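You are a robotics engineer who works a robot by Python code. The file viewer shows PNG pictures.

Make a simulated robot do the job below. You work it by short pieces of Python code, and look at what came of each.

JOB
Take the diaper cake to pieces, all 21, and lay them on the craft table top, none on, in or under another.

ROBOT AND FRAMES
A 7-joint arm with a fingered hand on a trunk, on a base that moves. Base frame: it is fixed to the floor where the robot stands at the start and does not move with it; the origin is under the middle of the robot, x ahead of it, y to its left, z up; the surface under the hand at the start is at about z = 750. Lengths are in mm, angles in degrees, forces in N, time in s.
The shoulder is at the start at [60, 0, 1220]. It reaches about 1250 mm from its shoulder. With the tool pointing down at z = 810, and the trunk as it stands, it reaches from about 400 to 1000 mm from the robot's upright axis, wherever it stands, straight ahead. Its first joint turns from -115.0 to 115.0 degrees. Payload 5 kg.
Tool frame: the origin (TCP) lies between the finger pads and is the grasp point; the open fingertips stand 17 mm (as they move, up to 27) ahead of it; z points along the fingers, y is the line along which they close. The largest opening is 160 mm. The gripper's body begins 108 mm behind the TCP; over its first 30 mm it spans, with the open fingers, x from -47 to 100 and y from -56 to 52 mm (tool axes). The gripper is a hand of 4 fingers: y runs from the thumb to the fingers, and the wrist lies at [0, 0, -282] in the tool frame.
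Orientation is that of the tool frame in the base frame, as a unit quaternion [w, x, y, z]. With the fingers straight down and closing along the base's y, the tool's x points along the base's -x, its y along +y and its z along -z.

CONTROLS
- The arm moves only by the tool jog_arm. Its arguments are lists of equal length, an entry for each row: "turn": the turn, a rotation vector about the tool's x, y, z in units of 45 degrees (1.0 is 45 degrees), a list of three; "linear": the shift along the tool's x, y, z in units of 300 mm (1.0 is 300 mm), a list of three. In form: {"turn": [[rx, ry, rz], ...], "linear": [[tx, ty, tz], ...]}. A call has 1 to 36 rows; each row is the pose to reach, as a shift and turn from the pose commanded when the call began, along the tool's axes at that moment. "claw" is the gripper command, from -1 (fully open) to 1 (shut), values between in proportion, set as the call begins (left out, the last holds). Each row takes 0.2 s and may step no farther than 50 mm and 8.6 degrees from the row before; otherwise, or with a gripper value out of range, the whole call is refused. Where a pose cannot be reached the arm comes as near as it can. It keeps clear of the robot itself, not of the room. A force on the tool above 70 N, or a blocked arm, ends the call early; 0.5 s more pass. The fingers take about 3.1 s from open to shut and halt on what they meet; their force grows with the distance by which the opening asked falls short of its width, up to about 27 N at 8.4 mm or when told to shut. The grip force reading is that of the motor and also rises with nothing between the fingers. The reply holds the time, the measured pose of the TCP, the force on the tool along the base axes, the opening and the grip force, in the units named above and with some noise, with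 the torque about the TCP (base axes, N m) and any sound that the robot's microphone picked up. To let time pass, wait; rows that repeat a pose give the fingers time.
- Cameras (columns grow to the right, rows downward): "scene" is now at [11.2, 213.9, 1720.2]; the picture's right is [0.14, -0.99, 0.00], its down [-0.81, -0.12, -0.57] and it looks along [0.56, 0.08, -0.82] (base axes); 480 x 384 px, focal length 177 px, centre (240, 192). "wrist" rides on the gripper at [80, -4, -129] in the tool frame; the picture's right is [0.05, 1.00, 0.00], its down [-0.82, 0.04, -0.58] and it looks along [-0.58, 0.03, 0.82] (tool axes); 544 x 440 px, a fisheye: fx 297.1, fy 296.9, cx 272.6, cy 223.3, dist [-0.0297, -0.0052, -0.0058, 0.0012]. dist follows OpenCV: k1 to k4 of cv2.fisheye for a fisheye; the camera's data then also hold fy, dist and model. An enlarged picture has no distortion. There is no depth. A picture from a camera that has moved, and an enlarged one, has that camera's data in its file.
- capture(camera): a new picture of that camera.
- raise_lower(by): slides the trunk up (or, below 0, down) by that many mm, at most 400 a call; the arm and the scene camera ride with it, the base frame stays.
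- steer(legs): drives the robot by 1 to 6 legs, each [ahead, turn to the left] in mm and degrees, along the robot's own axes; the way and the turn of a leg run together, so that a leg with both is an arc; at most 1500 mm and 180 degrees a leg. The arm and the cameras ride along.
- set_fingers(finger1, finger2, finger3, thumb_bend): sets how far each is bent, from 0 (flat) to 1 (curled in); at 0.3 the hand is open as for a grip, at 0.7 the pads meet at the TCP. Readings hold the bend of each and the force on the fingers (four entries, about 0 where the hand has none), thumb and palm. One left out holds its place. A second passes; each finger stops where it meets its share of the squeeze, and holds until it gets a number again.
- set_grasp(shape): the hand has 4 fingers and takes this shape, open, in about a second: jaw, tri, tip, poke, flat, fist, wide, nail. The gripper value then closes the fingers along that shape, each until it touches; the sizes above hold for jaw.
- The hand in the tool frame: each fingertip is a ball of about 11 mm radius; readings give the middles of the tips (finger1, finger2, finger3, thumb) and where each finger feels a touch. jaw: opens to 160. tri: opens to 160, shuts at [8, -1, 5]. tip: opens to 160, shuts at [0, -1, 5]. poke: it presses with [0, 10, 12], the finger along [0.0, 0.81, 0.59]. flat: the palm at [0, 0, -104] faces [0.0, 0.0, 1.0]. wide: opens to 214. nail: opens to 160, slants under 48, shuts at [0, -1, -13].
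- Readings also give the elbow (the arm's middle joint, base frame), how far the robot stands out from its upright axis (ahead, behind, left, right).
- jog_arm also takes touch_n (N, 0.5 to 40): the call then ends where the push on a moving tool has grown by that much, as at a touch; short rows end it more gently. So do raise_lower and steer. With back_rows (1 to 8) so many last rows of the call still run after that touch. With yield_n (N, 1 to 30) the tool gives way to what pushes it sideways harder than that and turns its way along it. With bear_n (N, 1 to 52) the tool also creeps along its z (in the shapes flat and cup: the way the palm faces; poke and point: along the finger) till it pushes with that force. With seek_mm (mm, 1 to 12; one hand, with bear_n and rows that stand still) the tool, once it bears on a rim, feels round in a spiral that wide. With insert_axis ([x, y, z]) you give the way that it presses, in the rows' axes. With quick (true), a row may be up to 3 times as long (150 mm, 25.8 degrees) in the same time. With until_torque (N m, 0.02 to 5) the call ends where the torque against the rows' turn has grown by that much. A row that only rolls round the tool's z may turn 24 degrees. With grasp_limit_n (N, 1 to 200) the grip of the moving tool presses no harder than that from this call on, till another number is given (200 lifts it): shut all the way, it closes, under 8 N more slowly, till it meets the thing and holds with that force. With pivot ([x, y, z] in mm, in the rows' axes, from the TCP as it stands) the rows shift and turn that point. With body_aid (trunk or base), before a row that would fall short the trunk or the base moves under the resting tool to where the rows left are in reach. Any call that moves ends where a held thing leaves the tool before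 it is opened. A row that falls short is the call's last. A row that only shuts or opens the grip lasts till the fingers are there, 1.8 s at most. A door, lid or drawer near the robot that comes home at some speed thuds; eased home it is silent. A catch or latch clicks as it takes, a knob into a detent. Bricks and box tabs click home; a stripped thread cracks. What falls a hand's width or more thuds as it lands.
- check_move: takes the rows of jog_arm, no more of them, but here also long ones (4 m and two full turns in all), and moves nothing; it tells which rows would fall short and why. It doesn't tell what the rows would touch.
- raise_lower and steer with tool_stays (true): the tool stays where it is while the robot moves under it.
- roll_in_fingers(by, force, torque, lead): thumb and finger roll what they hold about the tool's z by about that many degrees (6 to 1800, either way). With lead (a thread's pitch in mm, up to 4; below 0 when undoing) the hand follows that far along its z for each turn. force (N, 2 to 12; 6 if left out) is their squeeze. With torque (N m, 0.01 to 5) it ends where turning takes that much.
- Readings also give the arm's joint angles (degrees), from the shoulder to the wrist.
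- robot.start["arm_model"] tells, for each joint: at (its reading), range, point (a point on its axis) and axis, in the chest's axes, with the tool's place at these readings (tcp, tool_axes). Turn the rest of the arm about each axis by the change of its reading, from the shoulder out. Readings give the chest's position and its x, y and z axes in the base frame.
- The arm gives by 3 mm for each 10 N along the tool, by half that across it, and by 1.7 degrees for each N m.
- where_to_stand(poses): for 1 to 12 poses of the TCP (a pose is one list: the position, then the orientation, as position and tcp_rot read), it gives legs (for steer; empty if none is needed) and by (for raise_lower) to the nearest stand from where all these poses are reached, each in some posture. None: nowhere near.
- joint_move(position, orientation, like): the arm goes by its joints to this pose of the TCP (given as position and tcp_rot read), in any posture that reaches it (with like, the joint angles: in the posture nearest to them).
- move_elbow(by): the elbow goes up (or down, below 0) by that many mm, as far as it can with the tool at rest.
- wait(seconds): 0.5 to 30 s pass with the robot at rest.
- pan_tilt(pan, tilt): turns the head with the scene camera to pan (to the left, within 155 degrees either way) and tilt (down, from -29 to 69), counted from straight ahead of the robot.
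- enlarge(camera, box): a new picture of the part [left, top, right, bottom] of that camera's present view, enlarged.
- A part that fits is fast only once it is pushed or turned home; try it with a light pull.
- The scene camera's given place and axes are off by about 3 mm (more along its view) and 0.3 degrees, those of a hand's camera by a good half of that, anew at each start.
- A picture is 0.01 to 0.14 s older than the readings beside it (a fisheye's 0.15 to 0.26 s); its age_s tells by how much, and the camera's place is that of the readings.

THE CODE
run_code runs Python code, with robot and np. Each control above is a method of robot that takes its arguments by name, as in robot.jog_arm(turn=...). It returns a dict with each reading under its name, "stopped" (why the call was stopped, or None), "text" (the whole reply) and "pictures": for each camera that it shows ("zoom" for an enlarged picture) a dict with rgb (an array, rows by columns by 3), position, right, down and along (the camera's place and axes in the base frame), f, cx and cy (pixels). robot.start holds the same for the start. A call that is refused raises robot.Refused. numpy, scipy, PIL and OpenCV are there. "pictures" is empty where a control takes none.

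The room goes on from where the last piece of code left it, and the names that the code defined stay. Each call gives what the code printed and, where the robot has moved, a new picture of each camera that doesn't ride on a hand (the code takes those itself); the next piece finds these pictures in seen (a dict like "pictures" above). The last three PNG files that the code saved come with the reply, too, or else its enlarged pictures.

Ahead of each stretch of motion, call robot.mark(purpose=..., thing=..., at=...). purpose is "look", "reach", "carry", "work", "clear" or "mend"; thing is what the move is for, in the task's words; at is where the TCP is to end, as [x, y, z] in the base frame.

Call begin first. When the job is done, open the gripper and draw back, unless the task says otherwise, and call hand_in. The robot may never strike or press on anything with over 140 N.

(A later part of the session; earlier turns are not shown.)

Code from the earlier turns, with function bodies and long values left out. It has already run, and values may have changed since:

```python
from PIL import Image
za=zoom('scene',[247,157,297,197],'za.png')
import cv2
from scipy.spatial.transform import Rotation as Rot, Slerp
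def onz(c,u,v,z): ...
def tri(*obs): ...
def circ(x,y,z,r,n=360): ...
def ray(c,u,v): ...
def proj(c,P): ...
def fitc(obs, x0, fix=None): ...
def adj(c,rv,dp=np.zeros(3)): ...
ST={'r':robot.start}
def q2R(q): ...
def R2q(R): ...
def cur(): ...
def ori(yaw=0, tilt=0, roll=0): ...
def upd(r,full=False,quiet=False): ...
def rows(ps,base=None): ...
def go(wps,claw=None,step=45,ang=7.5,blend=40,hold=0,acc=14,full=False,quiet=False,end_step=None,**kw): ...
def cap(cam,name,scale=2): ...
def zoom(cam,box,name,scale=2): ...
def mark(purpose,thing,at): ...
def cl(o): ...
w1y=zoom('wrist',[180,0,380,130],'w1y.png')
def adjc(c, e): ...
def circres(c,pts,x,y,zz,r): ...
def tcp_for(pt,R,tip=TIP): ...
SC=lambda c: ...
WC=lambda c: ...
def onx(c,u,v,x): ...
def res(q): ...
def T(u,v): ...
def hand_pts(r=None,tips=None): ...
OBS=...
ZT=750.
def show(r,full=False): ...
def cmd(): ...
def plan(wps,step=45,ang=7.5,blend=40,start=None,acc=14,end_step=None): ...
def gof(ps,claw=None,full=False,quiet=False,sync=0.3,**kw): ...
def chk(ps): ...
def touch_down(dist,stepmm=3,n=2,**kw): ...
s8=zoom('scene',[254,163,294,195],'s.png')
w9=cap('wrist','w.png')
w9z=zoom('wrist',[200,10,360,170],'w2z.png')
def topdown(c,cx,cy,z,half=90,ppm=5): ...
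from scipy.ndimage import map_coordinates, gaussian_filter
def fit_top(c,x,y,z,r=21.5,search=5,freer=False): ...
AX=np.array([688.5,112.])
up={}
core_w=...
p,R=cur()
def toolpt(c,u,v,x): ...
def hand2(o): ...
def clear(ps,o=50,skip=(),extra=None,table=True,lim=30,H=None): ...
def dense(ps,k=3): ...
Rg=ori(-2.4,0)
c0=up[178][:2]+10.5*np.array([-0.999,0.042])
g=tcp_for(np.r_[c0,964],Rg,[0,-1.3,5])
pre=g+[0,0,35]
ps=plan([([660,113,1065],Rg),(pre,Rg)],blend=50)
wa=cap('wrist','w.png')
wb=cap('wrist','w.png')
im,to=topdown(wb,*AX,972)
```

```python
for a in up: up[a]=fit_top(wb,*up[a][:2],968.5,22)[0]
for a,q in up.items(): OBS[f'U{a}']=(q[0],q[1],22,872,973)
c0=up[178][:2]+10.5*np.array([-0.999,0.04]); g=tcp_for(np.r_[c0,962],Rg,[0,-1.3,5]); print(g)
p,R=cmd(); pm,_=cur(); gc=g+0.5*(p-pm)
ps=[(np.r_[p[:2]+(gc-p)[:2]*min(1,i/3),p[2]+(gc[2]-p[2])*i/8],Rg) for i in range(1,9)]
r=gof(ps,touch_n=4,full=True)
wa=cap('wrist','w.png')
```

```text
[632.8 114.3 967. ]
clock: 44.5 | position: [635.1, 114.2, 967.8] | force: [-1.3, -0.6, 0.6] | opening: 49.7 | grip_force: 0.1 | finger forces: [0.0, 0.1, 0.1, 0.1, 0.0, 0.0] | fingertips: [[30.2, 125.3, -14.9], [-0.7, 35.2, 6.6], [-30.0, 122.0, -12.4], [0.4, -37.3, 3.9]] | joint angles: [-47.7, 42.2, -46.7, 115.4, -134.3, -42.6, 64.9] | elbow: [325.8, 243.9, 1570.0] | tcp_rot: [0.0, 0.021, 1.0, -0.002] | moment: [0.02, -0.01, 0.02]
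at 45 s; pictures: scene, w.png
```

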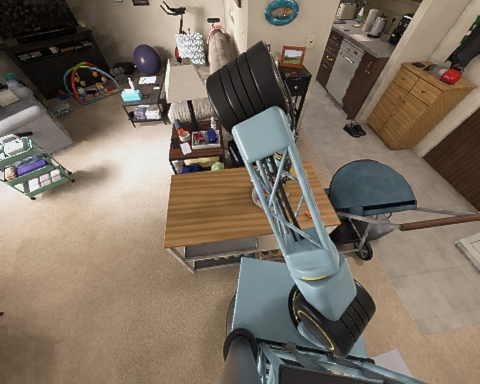

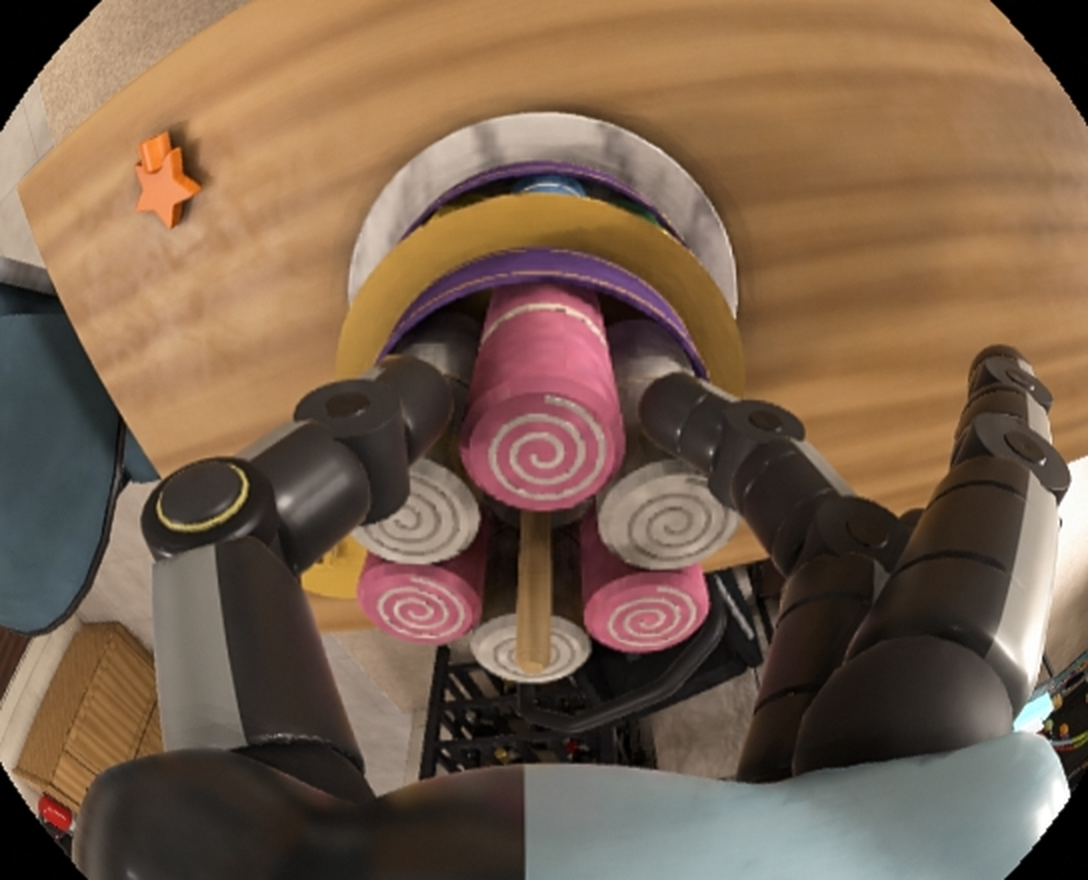

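```python
p,R=cmd()
r=gof([(p,R)]*4,claw=1,grasp_limit_n=9,full=True)
SLOTS=[(430,450),(430,375),(430,300),(430,225),(430,150),(430,75)]
mark('carry','pink diaper roll, upper tier',np.r_[T(*SLOTS[0]),846])
if r['opening']>33:
    p,R=cmd(); r=gof(plan([(p+[-2,0,45],R)],step=15,acc=6),full=True)
wa=cap('wrist','w.png')
```

```text
clock: 46.6 | position: [635.1, 114.3, 967.7] | force: [-0.3, -0.3, 0.1] | opening: 35.9 | grip_force: 9.7 | finger forces: [0.1, 8.3, 0.1, 0.0, 8.1, 0.0] | fingertips: [[30.4, 94.7, 4.2], [0.0, 29.1, 6.2], [-30.3, 99.7, 2.6], [0.4, -29.6, 3.7]] | joint angles: [-47.7, 42.2, -46.6, 115.4, -134.2, -42.6, 64.8] | elbow: [325.8, 243.9, 1570.0] | tcp_rot: [0.0, 0.021, 1.0, -0.002] | moment: [0.04, 0.02, 0.01]
   extra {'mean force': [0.01, -0.02, 0.24], 'touch': [None, [-1.6, 20.9, 5.5], None, [-2.2, -19.0, 3.1]]}
clock: 48.0 | position: [632.3, 115.3, 1012.4] | force: [0.0, 0.5, -0.3] | opening: 35.8 | grip_force: 9.1 | finger forces: [0.0, 7.6, 0.0, 0.0, 7.6, 0.0] | fingertips: [[30.1, 95.1, 5.0], [0.0, 29.1, 6.2], [-29.5, 94.0, 3.1], [0.4, -29.6, 3.7]] | joint angles: [-50.1, 38.4, -49.8, 115.1, -138.9, -45.8, 68.4] | elbow: [295.9, 231.4, 1593.4] | tcp_rot: [0.0, 0.021, 1.0, -0.002] | moment: [-0.03, 0.05, -0.01]
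   extra {'touch': [None, [-1.8, 20.2, 6.0], None, [-1.6, -19.3, 3.7]]}
at 48 s; pictures: scene, w.png
```

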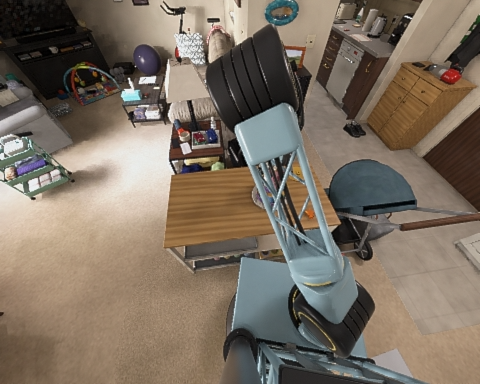

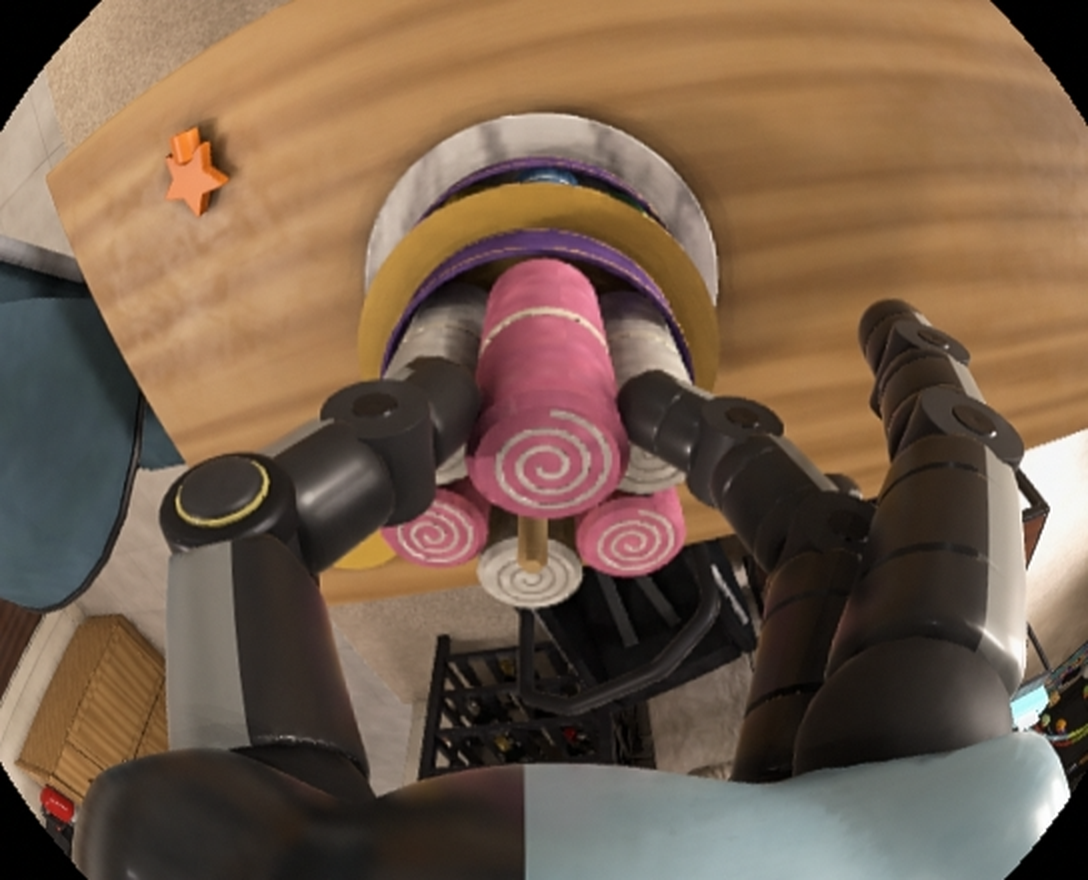

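```python
def roll_pts(off=(0,0),ztop=-6,h=100):
    return [[off[0]+14*np.cos(a),off[1]+14*np.sin(a),z,8] for z in np.linspace(ztop+8,ztop+h-8,7) for a in np.linspace(0,2*np.pi,8,endpoint=False)]
del OBS['U178']; OBS['lower']=(688.5,112,95,767,872)
p,R=cmd()
print(fit_top(wa,645,114,968.5+45,22))
xy=T(430,75); Rp=ori(10,0); pl=tcp_for(np.r_[xy,0],Rp,[-11,0,0]); pl[2]=853
wps=[(p+[-45,0,25],R),(np.r_[pl[:2],1010],Rp),(pl,Rp)]
ps=plan(wps,step=40,blend=[35,110],acc=10); print(clear(dense(ps),o=36,extra=roll_pts((-11,0)))); chk(ps)
mark('carry','pink diaper roll, upper tier',np.r_[pl[:2],845])
gof(ps)
touch_down(16,stepmm=2.7,n=1.5,full=True)
wa=cap('wrist','w.png')
```

```text
(array([645.5, 114.8,  22. ]), np.float64(37.75672092373676))
{'dowel': (22.2, 0, 75), 'U118': (3.2, 0, 90), 'U-122': (3.6, 0, 116), 'core': (4.2, 0, 115), 'uring': (20.7, 0, 113), 'table': (9, 41, 111)}
14 every row is in reach
clock: 51.4 | position: [438.2, 285.4, 853.3] | force: [-0.1, -0.8, -0.1] | opening: 35.8 | grip_force: 8.7 | finger forces: [0.0, 7.4, 0.0, 0.0, 7.3, 0.0] | joint angles: [-60.4, 42.8, -26.7, 130.7, -117.1, -20.4, 58.8]
   extra {'touch': [None, [-2.1, 20.8, 6.2], None, [-1.8, -18.4, 3.9]]}
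clock: 52.8 | position: [438.6, 286.1, 846.0] | force: [0.0, -0.1, -0.2] | opening: 36.2 | grip_force: 9.3 | finger forces: [0.1, 8.4, 0.0, 0.0, 8.4, 0.0] | fingertips: [[30.1, 95.1, 5.0], [0.1, 28.0, 5.5], [-29.5, 94.0, 3.1], [0.4, -29.6, 3.7]] | joint angles: [-59.7, 43.4, -25.8, 130.4, -116.0, -19.7, 57.8] | elbow: [262.2, 312.3, 1554.1] | tcp_rot: [0.0, -0.086, 0.996, 0.003] | moment: [-0.01, -0.01, 0.0]
   extra {'touch': [None, [-2.2, 21.0, 6.1], None, [-1.4, -18.8, 3.6]], 'STOP': 'stopped in row 5: the force on the tool changed by as much as was asked; the commanded pose now lies on the ro'}
at 53 s; pictures: scene, w.png
```

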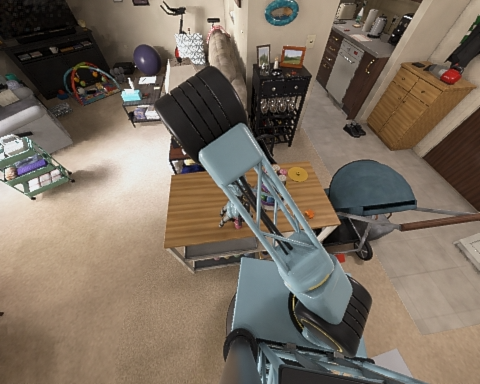

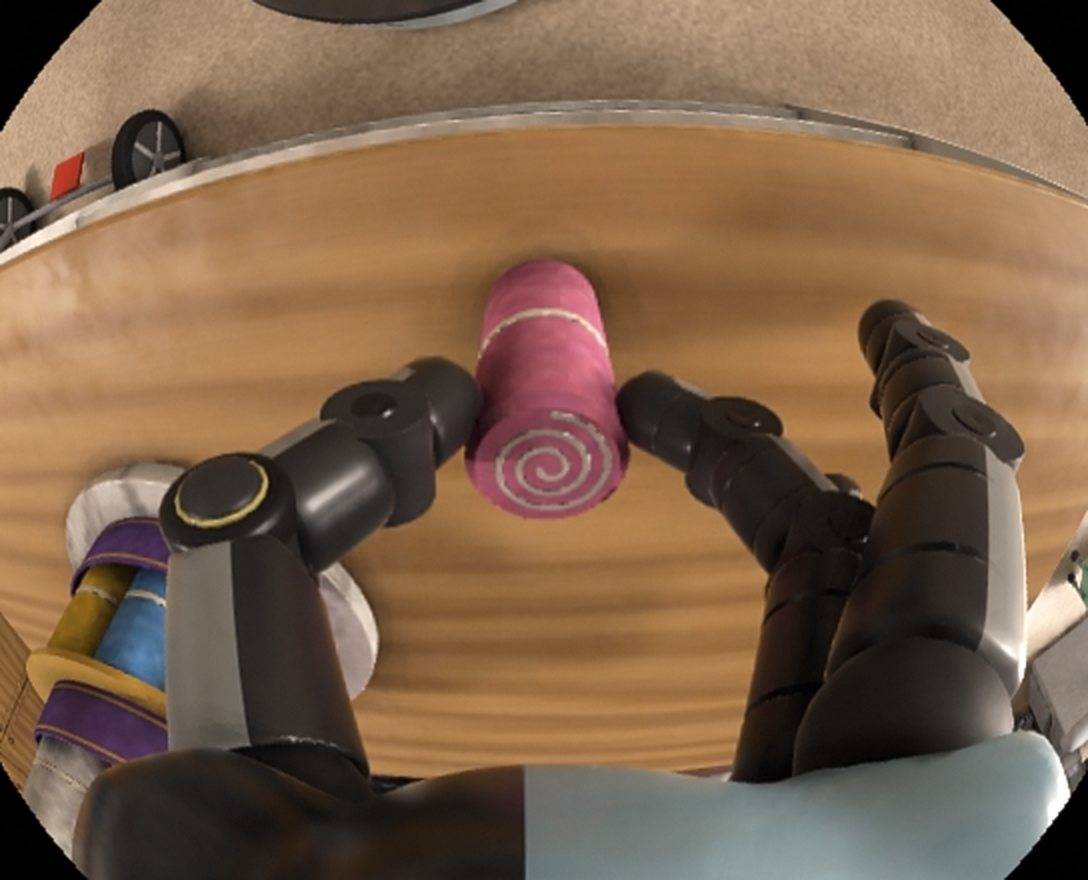

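```python
placed={}
def best_yaw(name,ztcp,o=58,pref=10,rng=(-75,95),capv=8):
    x,y=OBS[name][:2]; res=[]
    for yw in range(rng[0],rng[1]+1,3):
        R=ori(yw,0); g=tcp_for([x,y,0],R,[0,-1.3,0]); g[2]=ztcp
        m=min([v[0] for oo in (o,42) for v in clear([(g,R)],o=oo,skip=(name,),lim=1e9).values()])
        res.append((min(m,capv)-0.03*abs(yw-pref),yw,m))
    res.sort(reverse=True); return res[0][1],res[0][2]
def reach_plan(name,ztop,yaw=None,o=58,over=None,pref=10,lift=45,vias=None):
    zt=ztop-6
    yw,m=best_yaw(name,zt,o,pref) if yaw is None else (yaw,None)
    Rg=ori(yw,0); g=tcp_for(list(OBS[name][:2])+[0],Rg,[0,-1.3,0]); g[2]=zt
    p,R=cmd(); over=over or ztop+75
    pre=g+[0,0,36]
    if vias is None:
        Rm=Slerp([0,1],Rot.concatenate([R,Rg]))
        vias=[(np.r_[p[:2],max(p[2]+lift+25,over-25)],Rm(0.15)),(np.r_[g[:2],over],Rg)]
    ps=[(p,R),(p+[0,0,0.5],R)]+plan(vias+[(pre,Rg)],blend=[100]*(len(vias)-1)+[60],start=(p+[0,0,0.5],R))
    ps+=[ps[-1]]
    print(name,'yaw',yw,'clear',m,'rows',len(ps),clear(dense(ps)[9:],o=o,lim=15))
    return dict(ps=ps,g=g,Rg=Rg,name=name,ztop=ztop,o=o,yaw=yw)
def note_placed(name,off=(0,0)):
    p,R=cur(); c=p+R.apply([off[0],off[1]-1.3,0]); OBS['P'+name]=(c[0],c[1],22,750,852); placed[name]=c[:2]
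note_placed('U178',(-11,0))
J=reach_plan('U118',973); chk(J['ps'])
def do_reach(J,prev,thing):
    p,R=cmd(); ps=J['ps']
    mark('reach',thing,J['g'])
    gof(ps,claw=cl(J['o']),grasp_limit_n=200)
    c=cap('wrist','w.png'); n=J['name']; old=np.array(OBS[n][:2])
    q,sc=fit_top(c,*old,J['ztop']-4.5,22,search=6); print('fit',n,old,'->',q[:2],round(sc,1))
    J['c']=c; J['q']=q; J['thing']=thing
    im,to=topdown(c,*AX,J['ztop']-4.5,half=110,ppm=4); cv2.circle(im,to(*q[:2]),88,(0,255,255),1); Image.fromarray(im).save('td.png')
do_reach(J,'U178','white diaper roll, upper tier')
```

```text
U118 yaw -30 clear 8.9 rows 16 {'PU178': (10.3, 0, 0)}
16 every row is in reach
clock: 57.5 | position: [670.9, 151.9, 1002.5] | force: [0.1, 0.6, -0.2] | opening: 57.7 | grip_force: 0.0 | finger forces: [0.1, 0.0, 0.1, 0.0, 0.0, 0.0] | joint angles: [-54.1, 46.3, -54.8, 108.6, -131.4, -51.8, 94.8]
fit U118 [668.2 151.9] -> [669.9 151.1] 41.7
at 58 s; pictures: scene, w.png, td.png
```

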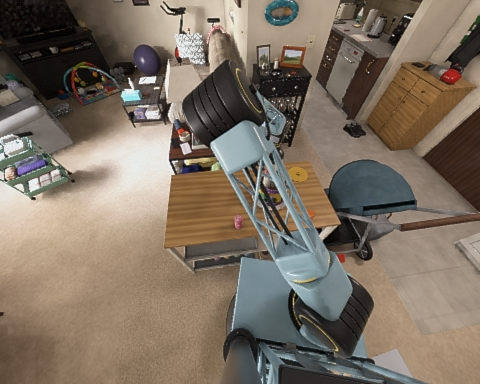

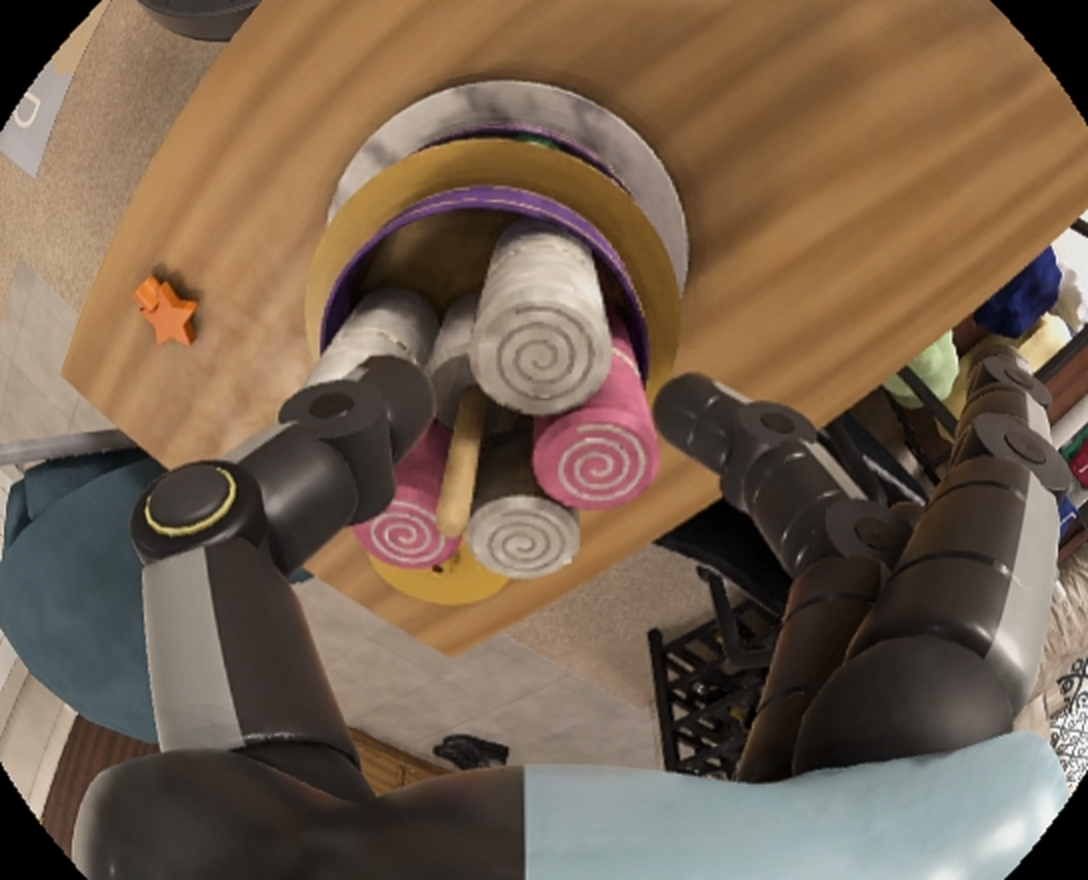

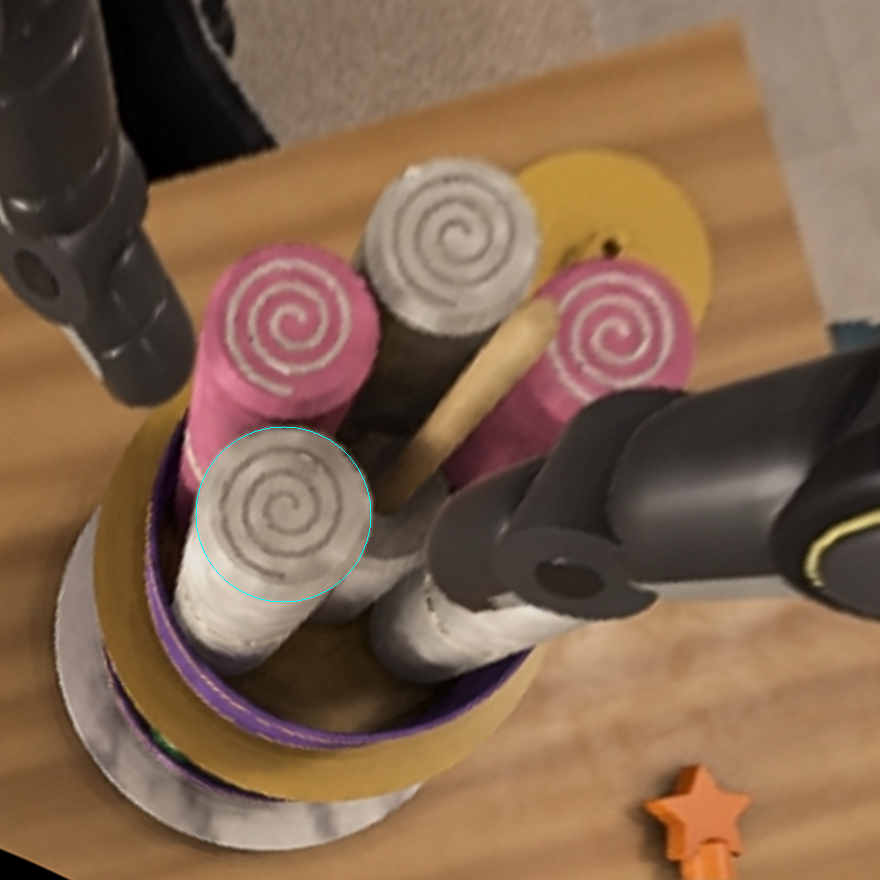

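```python
def do_pick(J,touch=False):
    n=J['name']; q=J['q']; Rg=J['Rg']
    g=tcp_for([q[0],q[1],0],Rg,[0,-1.3,0]); g[2]=J['g'][2]
    OBS[n]=(q[0],q[1])+tuple(OBS[n][2:])
    p,R=cmd(); pm,_=cur(); gc=g+0.4*(p-pm)
    fr=[0.14,0.42,0.72,0.92,1.0]
    ps=[(np.r_[p[:2]+(gc-p)[:2]*min(1,2*f),p[2]+(gc[2]-p[2])*f],Rg) for f in fr]
    r=gof(ps,quiet=True,sync=0,**({'touch_n':4} if touch else {}))
    if r['stopped'] or np.linalg.norm(r['force'])>3.5: show(r); raise RuntimeError('descent met something')
    p,R=cmd(); e=g-cur()[0]; e[2]=0
    q2=p+(0.7*e if np.linalg.norm(e)>1.5 else 0)
    r=gof([(q2,R)]*4,claw=1,grasp_limit_n=9,sync=0.3)
    J['zg']=cur()[0][2]
    if not(35<r['opening']<47 and r['finger forces'][1]>2 and r['finger forces'][4]>2): raise RuntimeError('grip odd')
    J['ob']=OBS.pop(n)
def carry_plan(J,slot,ypl=None):
    p,R=cmd(); zb=J['ob'][3]
    ypl=float(np.clip(J['yaw'],-10,42)) if ypl is None else ypl
    Rp=ori(ypl,0); pl=tcp_for(np.r_[T(*slot),0],Rp,[0,-1.3,0]); zpl=ZT+0.5+J['zg']-zb; pl[2]=zpl+7
    ex=roll_pts(ztop=J['zg']-J['ob'][4])
    c0=clear([(p,R)],o=40,extra=ex,lim=1e9,table=False); c1=clear([(pl,Rp)],o=40,extra=ex,lim=1e9,table=False)
    best=None
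    for L in (75,100,125,150,175,200):
      for dH in (150,190):
        H=max(zpl+dH,p[2]+L-60)
        for b in (min(L-38,90),35):
            wps=[(p+[0,0,L],R),(np.r_[pl[:2],H],Rp),(pl,Rp)]
            ps=plan(wps,step=42,blend=[b,min(H-pl[2]-40,90) if dH==190 else 45],acc=11)
            c=clear(dense(ps,2),o=40,extra=ex,lim=1e9,table=False)
            m=min(c[k][0]-min(c0[k][0]-1,c1[k][0]-2,14) for k in c)
            if best is None or m>best[0]: best=(m,ps,L,H,b,c)
            if m>=0: break
        if m>=0: break
      if m>=0: break
    m,ps,L,H,b,c=best
    print('carry L',L,'H',round(H),'b',b,'m',round(m,1),'rows',len(ps),{k:v[0] for k,v in c.items() if v[0]<16})
    if m<-1: raise RuntimeError('no clear path')
    J['cps']=ps; J['pl']=np.r_[pl[:2],zpl]
def do_carry(J):
    r=robot.check_move(**rows(J['cps'],cmd()))
    if 'every row is in reach' not in r['text']: print(r['text']); raise RuntimeError('reach')
    mark('carry',J['thing'],J['pl'])
    r=gof(J['cps'])
    if r['stopped'] or not(35<r['opening']<47): raise RuntimeError('carry odd')
    r=touch_down(cur()[0][2]-J['pl'][2]+5,stepmm=2.7,n=1.5)
    print('touch at',r['position'][2],'expected',J['pl'][2].round(1))
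    if not r['stopped'] or abs(r['position'][2]-J['pl'][2])>3.5: raise RuntimeError('set-down odd')
    note_placed(J['name'])
for k in list(OBS):
    if k[0]=='U': OBS[k]=OBS[k][:3]+(872.3,973)
do_pick(J); carry_plan(J,(430,225)); do_carry(J)
wa=cap('wrist','w.png')
```

```text
clock: 61.3 | position: [670.2, 151.8, 967.3] | force: [0.3, -0.3, -0.2] | opening: 40.4 | grip_force: 8.9 | finger forces: [0.0, 7.4, 0.0, 0.1, 7.6, 0.0] | joint angles: [-52.5, 48.7, -52.3, 109.3, -128.3, -49.1, 92.6]
   extra {'mean force': [-0.13, -0.15, 0.07], 'touch': [None, [1.5, 21.9, 6.2], None, [0.2, -23.0, 3.5]]}
carry L 200 H 1107 b 35 m -2.7 rows 18 {'lower': 6.4, 'U58': 0.8, 'U-122': 15.0, 'core': -0.1, 'uring': -20.6}
Traceback (most recent call last):
  File "code35", line 51, in <module>
    do_pick(J); carry_plan(J,(430,225)); do_carry(J)
                ~~~~~~~~~~^^^^^^^^^^^^^
  File "code35", line 37, in carry_plan
    if m<-1: raise RuntimeError('no clear path')
             ^^^^^^^^^^^^^^^^^^^^^^^^^^^^^^^^^^^
RuntimeError: no clear path
at 61 s; pictures: scene
```

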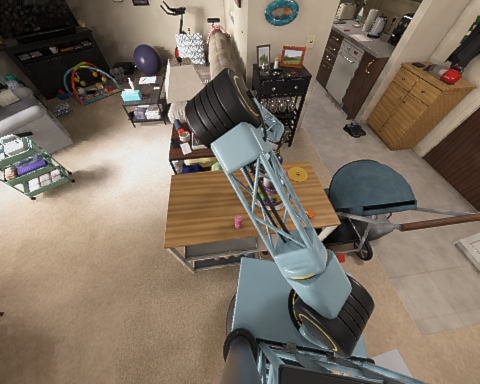

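```python
ring_s=[(275,500),(290,545),(330,584),(400,621),(470,640),(540,646),(620,635),(690,597),(735,535),(752,480)]
ring_w1=[(149,330),(165,245),(215,160),(290,85),(380,25),(740,45),(820,110),(890,200),(930,290),(938,360)]
print('upper band top outer',fitc([(SC(za),ring_s),(w1y,ring_w1)],[688,112,899,75]))
def clear(ps,o=50,skip=(),extra=None,table=True,lim=30,H=None):
    H=hand2(o) if H is None else H
    if extra is not None: H=np.vstack([H,extra])
    out={}
    for i,(p,R) in enumerate(ps):
        X=p+R.apply(H[:,:3])
        for k,ob in OBS.items():
            if k in skip: continue
            x,y,r,z0,z1=ob[:5]
            rho=np.hypot(X[:,0]-x,X[:,1]-y); dr=rho-r
            if len(ob)>5: dr=np.maximum(dr,ob[5]-rho)
            dz=np.maximum(X[:,2]-z1,z0-X[:,2])
            d=np.where((dr>0)&(dz>0),np.hypot(dr,dz),np.maximum(dr,dz))-H[:,3]
            if k not in out or d.min()<out[k][0]: out[k]=(round(float(d.min()),1),i,int(d.argmin()))
        if table:
            d=X[:,2]-H[:,3]-ZT
            if 'table' not in out or d.min()<out['table'][0]: out['table']=(round(float(d.min())),i,int(d.argmin()))
    return {k:v for k,v in out.items() if v[0]<lim}
OBS['uring']=(688.7,112,75,872,900,71)
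carry_plan(J,(430,225)); do_carry(J)
wa=cap('wrist','w.png')
```

```text
upper band top outer (array([716. , 113.4, 882.6,  79.4]), 2.0)
carry L 75 H 996 b 37 m 1.0 rows 13 {'lower': 5.9, 'U58': 0.8, 'U-122': 14.8, 'core': -0.1, 'uring': 4.8}
clock: 64.4 | position: [593.5, 329.8, 852.8] | force: [-0.2, -1.1, -0.2] | opening: 40.1 | grip_force: 9.0 | finger forces: [0.1, 7.4, 0.0, 0.0, 7.6, 0.0] | joint angles: [-61.8, 54.9, -39.6, 108.3, -123.7, -38.9, 86.9]
   extra {'touch': [None, [0.9, 21.2, 5.3], None, [-0.3, -23.4, 3.9]]}
clock: 66.0 | position: [593.6, 331.7, 844.0] | force: [-0.4, -0.6, 1.0] | opening: 40.5 | grip_force: 9.3 | finger forces: [0.1, 7.4, 0.1, 0.1, 7.8, 0.0] | joint angles: [-61.5, 55.6, -39.0, 108.0, -122.9, -38.4, 86.4]
   extra {'touch': [None, [0.4, 21.0, 6.0], None, [0.1, -23.9, 3.3]], 'STOP': 'stopped in row 5: the force on the tool changed by as much as was asked; the commanded pose now lies on the ro'}
touch at 844.0 expected 845.5
at 66 s; pictures: scene, w.png
```

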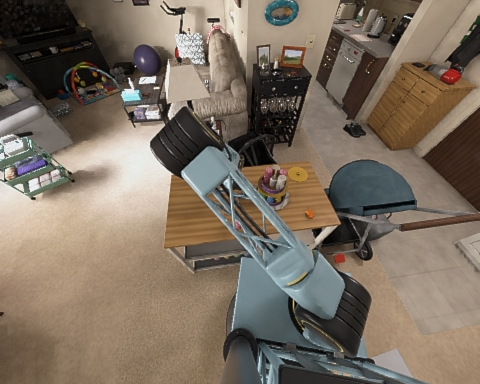

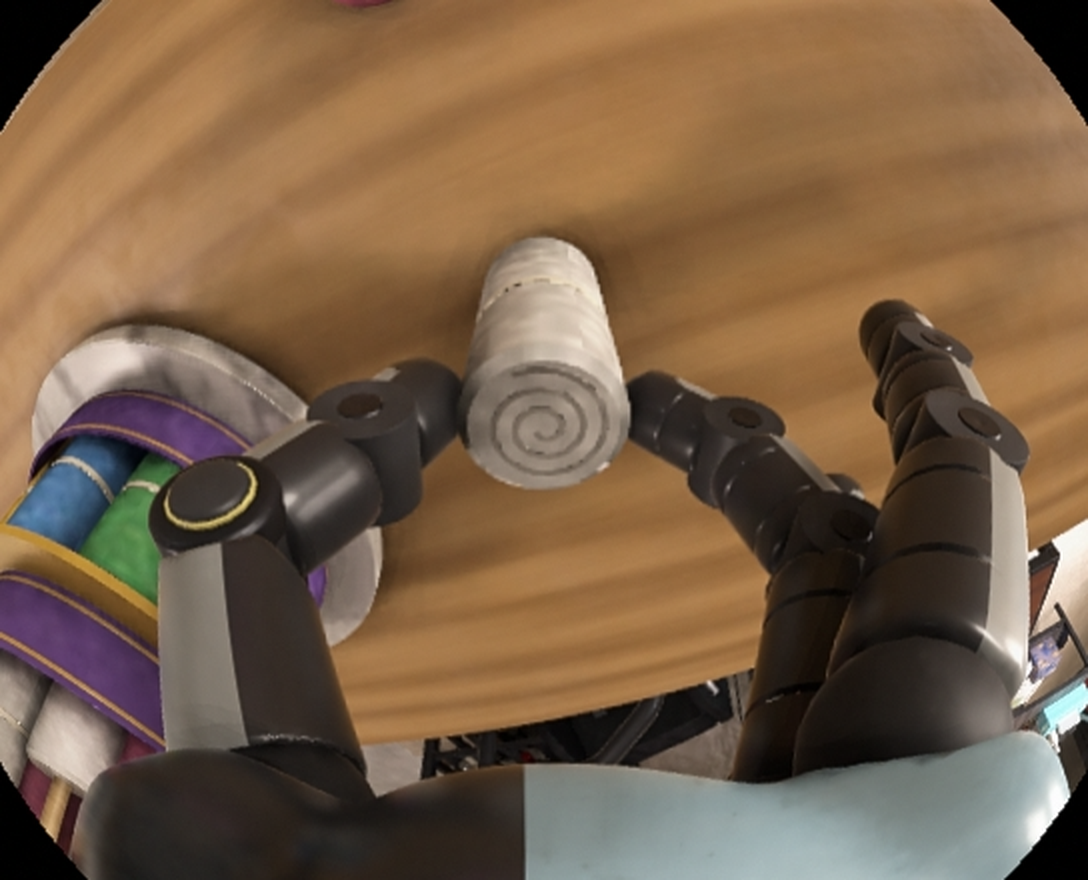

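```python
print('band',fitc([(SC(za),ring_s)],[688.5,112,899,75],{0:688.5}),fitc([(w1y,ring_w1)],[688.5,112,899,75],{0:688.5}))
OBS['uring']=(688.7,112,75,872,904,71)
J=reach_plan('U-122',973)
J2=best_yaw('U58',967); print(J2)
```

```text
band (array([688.5, 117. , 911.2,  75.5]), 1.02) (array([688.5, 111.8, 911.4,  71.1]), 0.53)
U-122 yaw 12 clear 12.4 rows 16 {'PU118': (7.0, 0, 0)}
(-69, 8.0)
at 66 s; pictures: none, as the robot has not moved
```

```python
OBS['uring']=(688.7,112,75,872,912,71)
def cycle(name,ztop,thing,slot,**kw):
    J=reach_plan(name,ztop,**kw)
    r=robot.check_move(**rows(J['ps'],cmd()))
    if 'every row is in reach' not in r['text']: print(r['text']); raise RuntimeError('reach')
    do_reach(J,None,thing); globals()['J']=J
    if np.linalg.norm(J['q'][:2]-np.array(OBS[name][:2]))>5: raise RuntimeError('roll not where expected')
    do_pick(J); carry_plan(J,slot); do_carry(J)
    return J
J=cycle('U-122',973,'white diaper roll, upper tier',(430,150))
wa=cap('wrist','w2.png')
```

```text
U-122 yaw 12 clear 12.4 rows 16 {'PU118': (7.0, 0, 0)}
clock: 70.5 | position: [666.5, 76.8, 1004.0] | force: [0.2, -0.3, 0.7] | opening: 58.3 | grip_force: 0.1 | finger forces: [0.0, 0.0, 0.0, 0.0, 0.0, 0.1] | joint angles: [-42.4, 40.2, -46.2, 111.1, -139.7, -46.4, 51.2]
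fit U-122 [665.4  73.5] -> [667.4  74.2] 48.8
clock: 74.2 | position: [664.7, 76.0, 966.6] | force: [0.0, 0.0, -0.3] | opening: 38.6 | grip_force: 8.9 | finger forces: [0.0, 7.8, 0.0, 0.0, 7.9, 0.0] | joint angles: [-40.5, 43.0, -43.7, 111.6, -136.6, -43.4, 48.7]
   extra {'mean force': [-0.13, 0.09, 0.23], 'touch': [None, [0.3, 19.5, 6.7], None, [-0.2, -23.2, 4.0]]}
carry L 75 H 995 b 37 m 0.1 rows 15 {'lower': 6.1, 'dowel': 14.3, 'U58': 12.1, 'U-62': 1.7, 'core': -0.8, 'uring': 5.9}
clock: 77.9 | position: [522.1, 310.0, 850.7] | force: [0.2, -0.1, 0.2] | opening: 38.6 | grip_force: 8.6 | finger forces: [0.0, 7.8, 0.0, 0.0, 7.8, 0.0] | joint angles: [-60.8, 48.4, -32.7, 118.9, -124.5, -29.5, 64.2]
   extra {'touch': [None, [0.0, 19.5, 6.4], None, [-1.7, -22.3, 4.2]]}
clock: 79.5 | position: [522.4, 309.9, 843.7] | force: [0.4, -0.6, 0.8] | opening: 38.4 | grip_force: 9.1 | finger forces: [0.1, 8.6, 0.1, 0.0, 8.3, 0.1] | joint angles: [-60.2, 49.1, -32.1, 118.7, -123.8, -29.0, 63.5]
   extra {'touch': [None, [-0.9, 19.7, 5.7], None, [-1.0, -22.8, 4.3]], 'STOP': 'stopped in row 5: the force on the tool changed by as much as was asked; the commanded pose now lies on the ro'}
touch at 843.7 expected 844.8
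at 80 s; pictures: scene, w.png, td.png, w2.png
```

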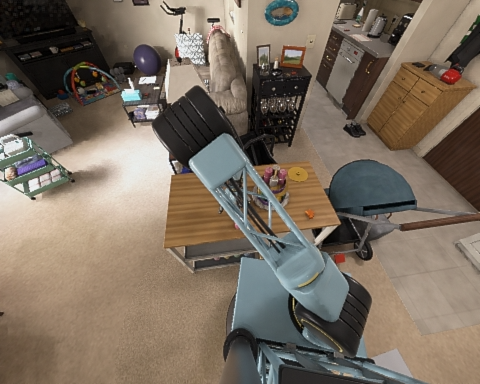

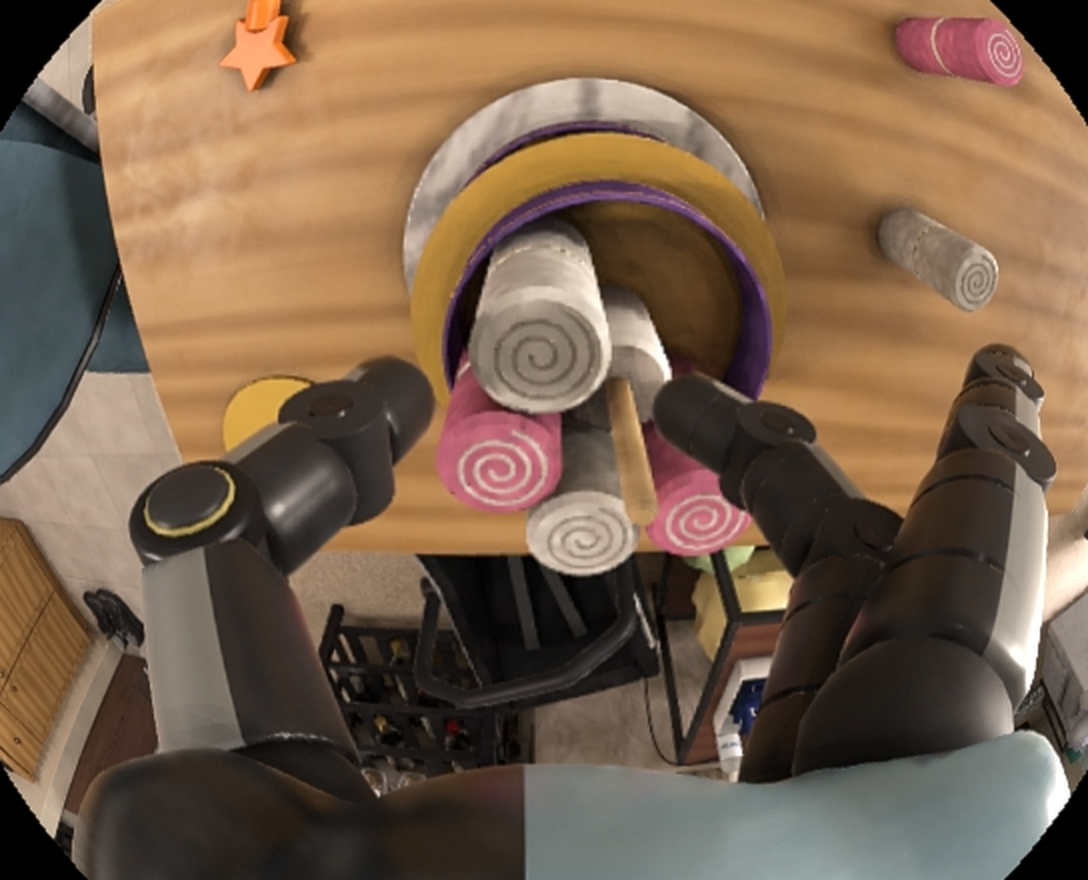

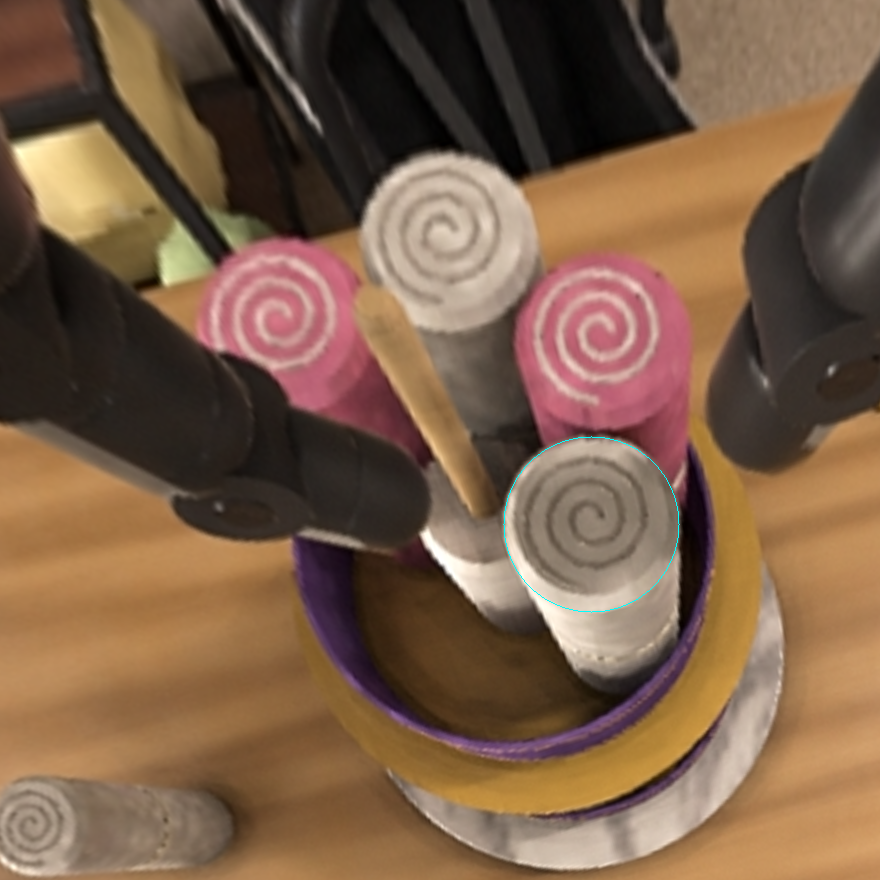

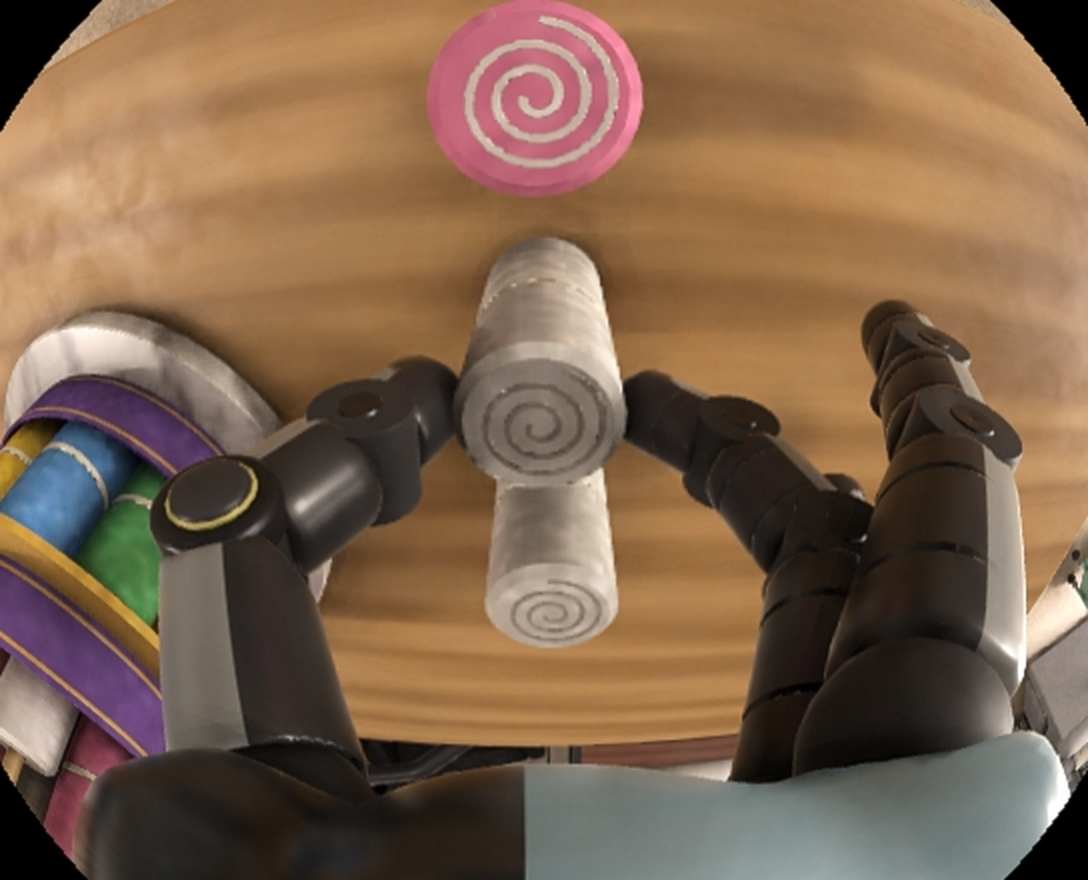

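```python
J=cycle('U58',973,'pink diaper roll, upper tier',(430,450))
wa=cap('wrist','w2.png')
```

```text
U58 yaw -69 clear 8.0 rows 20 {'dowel': (9.7, 50, 13), 'PU-122': (8.5, 0, 0)}
clock: 85.0 | position: [715.1, 150.9, 1002.3] | force: [0.6, 0.4, 0.0] | opening: 58.9 | grip_force: 0.1 | finger forces: [0.0, 0.1, 0.0, 0.0, 0.0, 0.0] | joint angles: [-54.1, 54.6, -61.6, 101.5, -124.2, -60.2, 130.2]
fit U58 [713.9 149.8] -> [712.1 148.8] 39.5
clock: 87.6 | position: [713.6, 151.5, 967.4] | force: [0.0, 0.6, 0.0] | opening: 39.2 | grip_force: 8.9 | finger forces: [0.0, 3.7, 0.0, 0.0, 3.8, 0.0] | joint angles: [-52.9, 56.3, -59.0, 102.2, -122.2, -57.6, 128.9]
   extra {'mean force': [-0.1, 0.12, 0.06], 'touch': [None, [-1.0, 21.0, 5.6], None, [-0.4, -21.6, 4.6]]}
carry L 75 H 996 b 37 m 1.0 rows 16 {'lower': 6.2, 'dowel': 9.3, 'U-2': 2.5, 'core': 0.6, 'uring': 3.7}
clock: 91.3 | position: [809.3, 391.1, 853.1] | force: [-0.2, -0.3, -0.1] | opening: 38.7 | grip_force: 9.5 | finger forces: [0.0, 8.0, 0.0, 0.0, 8.2, 0.1] | joint angles: [-49.3, 72.1, -44.4, 66.6, -129.7, -59.9, 101.4]
   extra {'touch': [None, [-0.3, 21.6, 6.0], None, [0.2, -22.2, 3.5]]}
clock: 92.5 | position: [810.3, 389.0, 849.1] | force: [0.3, 0.5, 1.6] | opening: 38.8 | grip_force: 9.1 | finger forces: [0.1, 8.7, 0.0, 0.1, 8.9, 0.0] | joint angles: [-49.2, 72.5, -44.4, 66.5, -129.4, -59.6, 101.3]
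   extra {'touch': [None, [-0.2, 20.5, 6.0], None, [0.5, -21.9, 3.7]], 'STOP': 'stopped in row 4: the force on the tool changed by as much as was asked; the commanded pose now lies on the ro'}
touch at 849.1 expected 845.6
at 93 s; pictures: scene, w.png, td.png, w2.png
```

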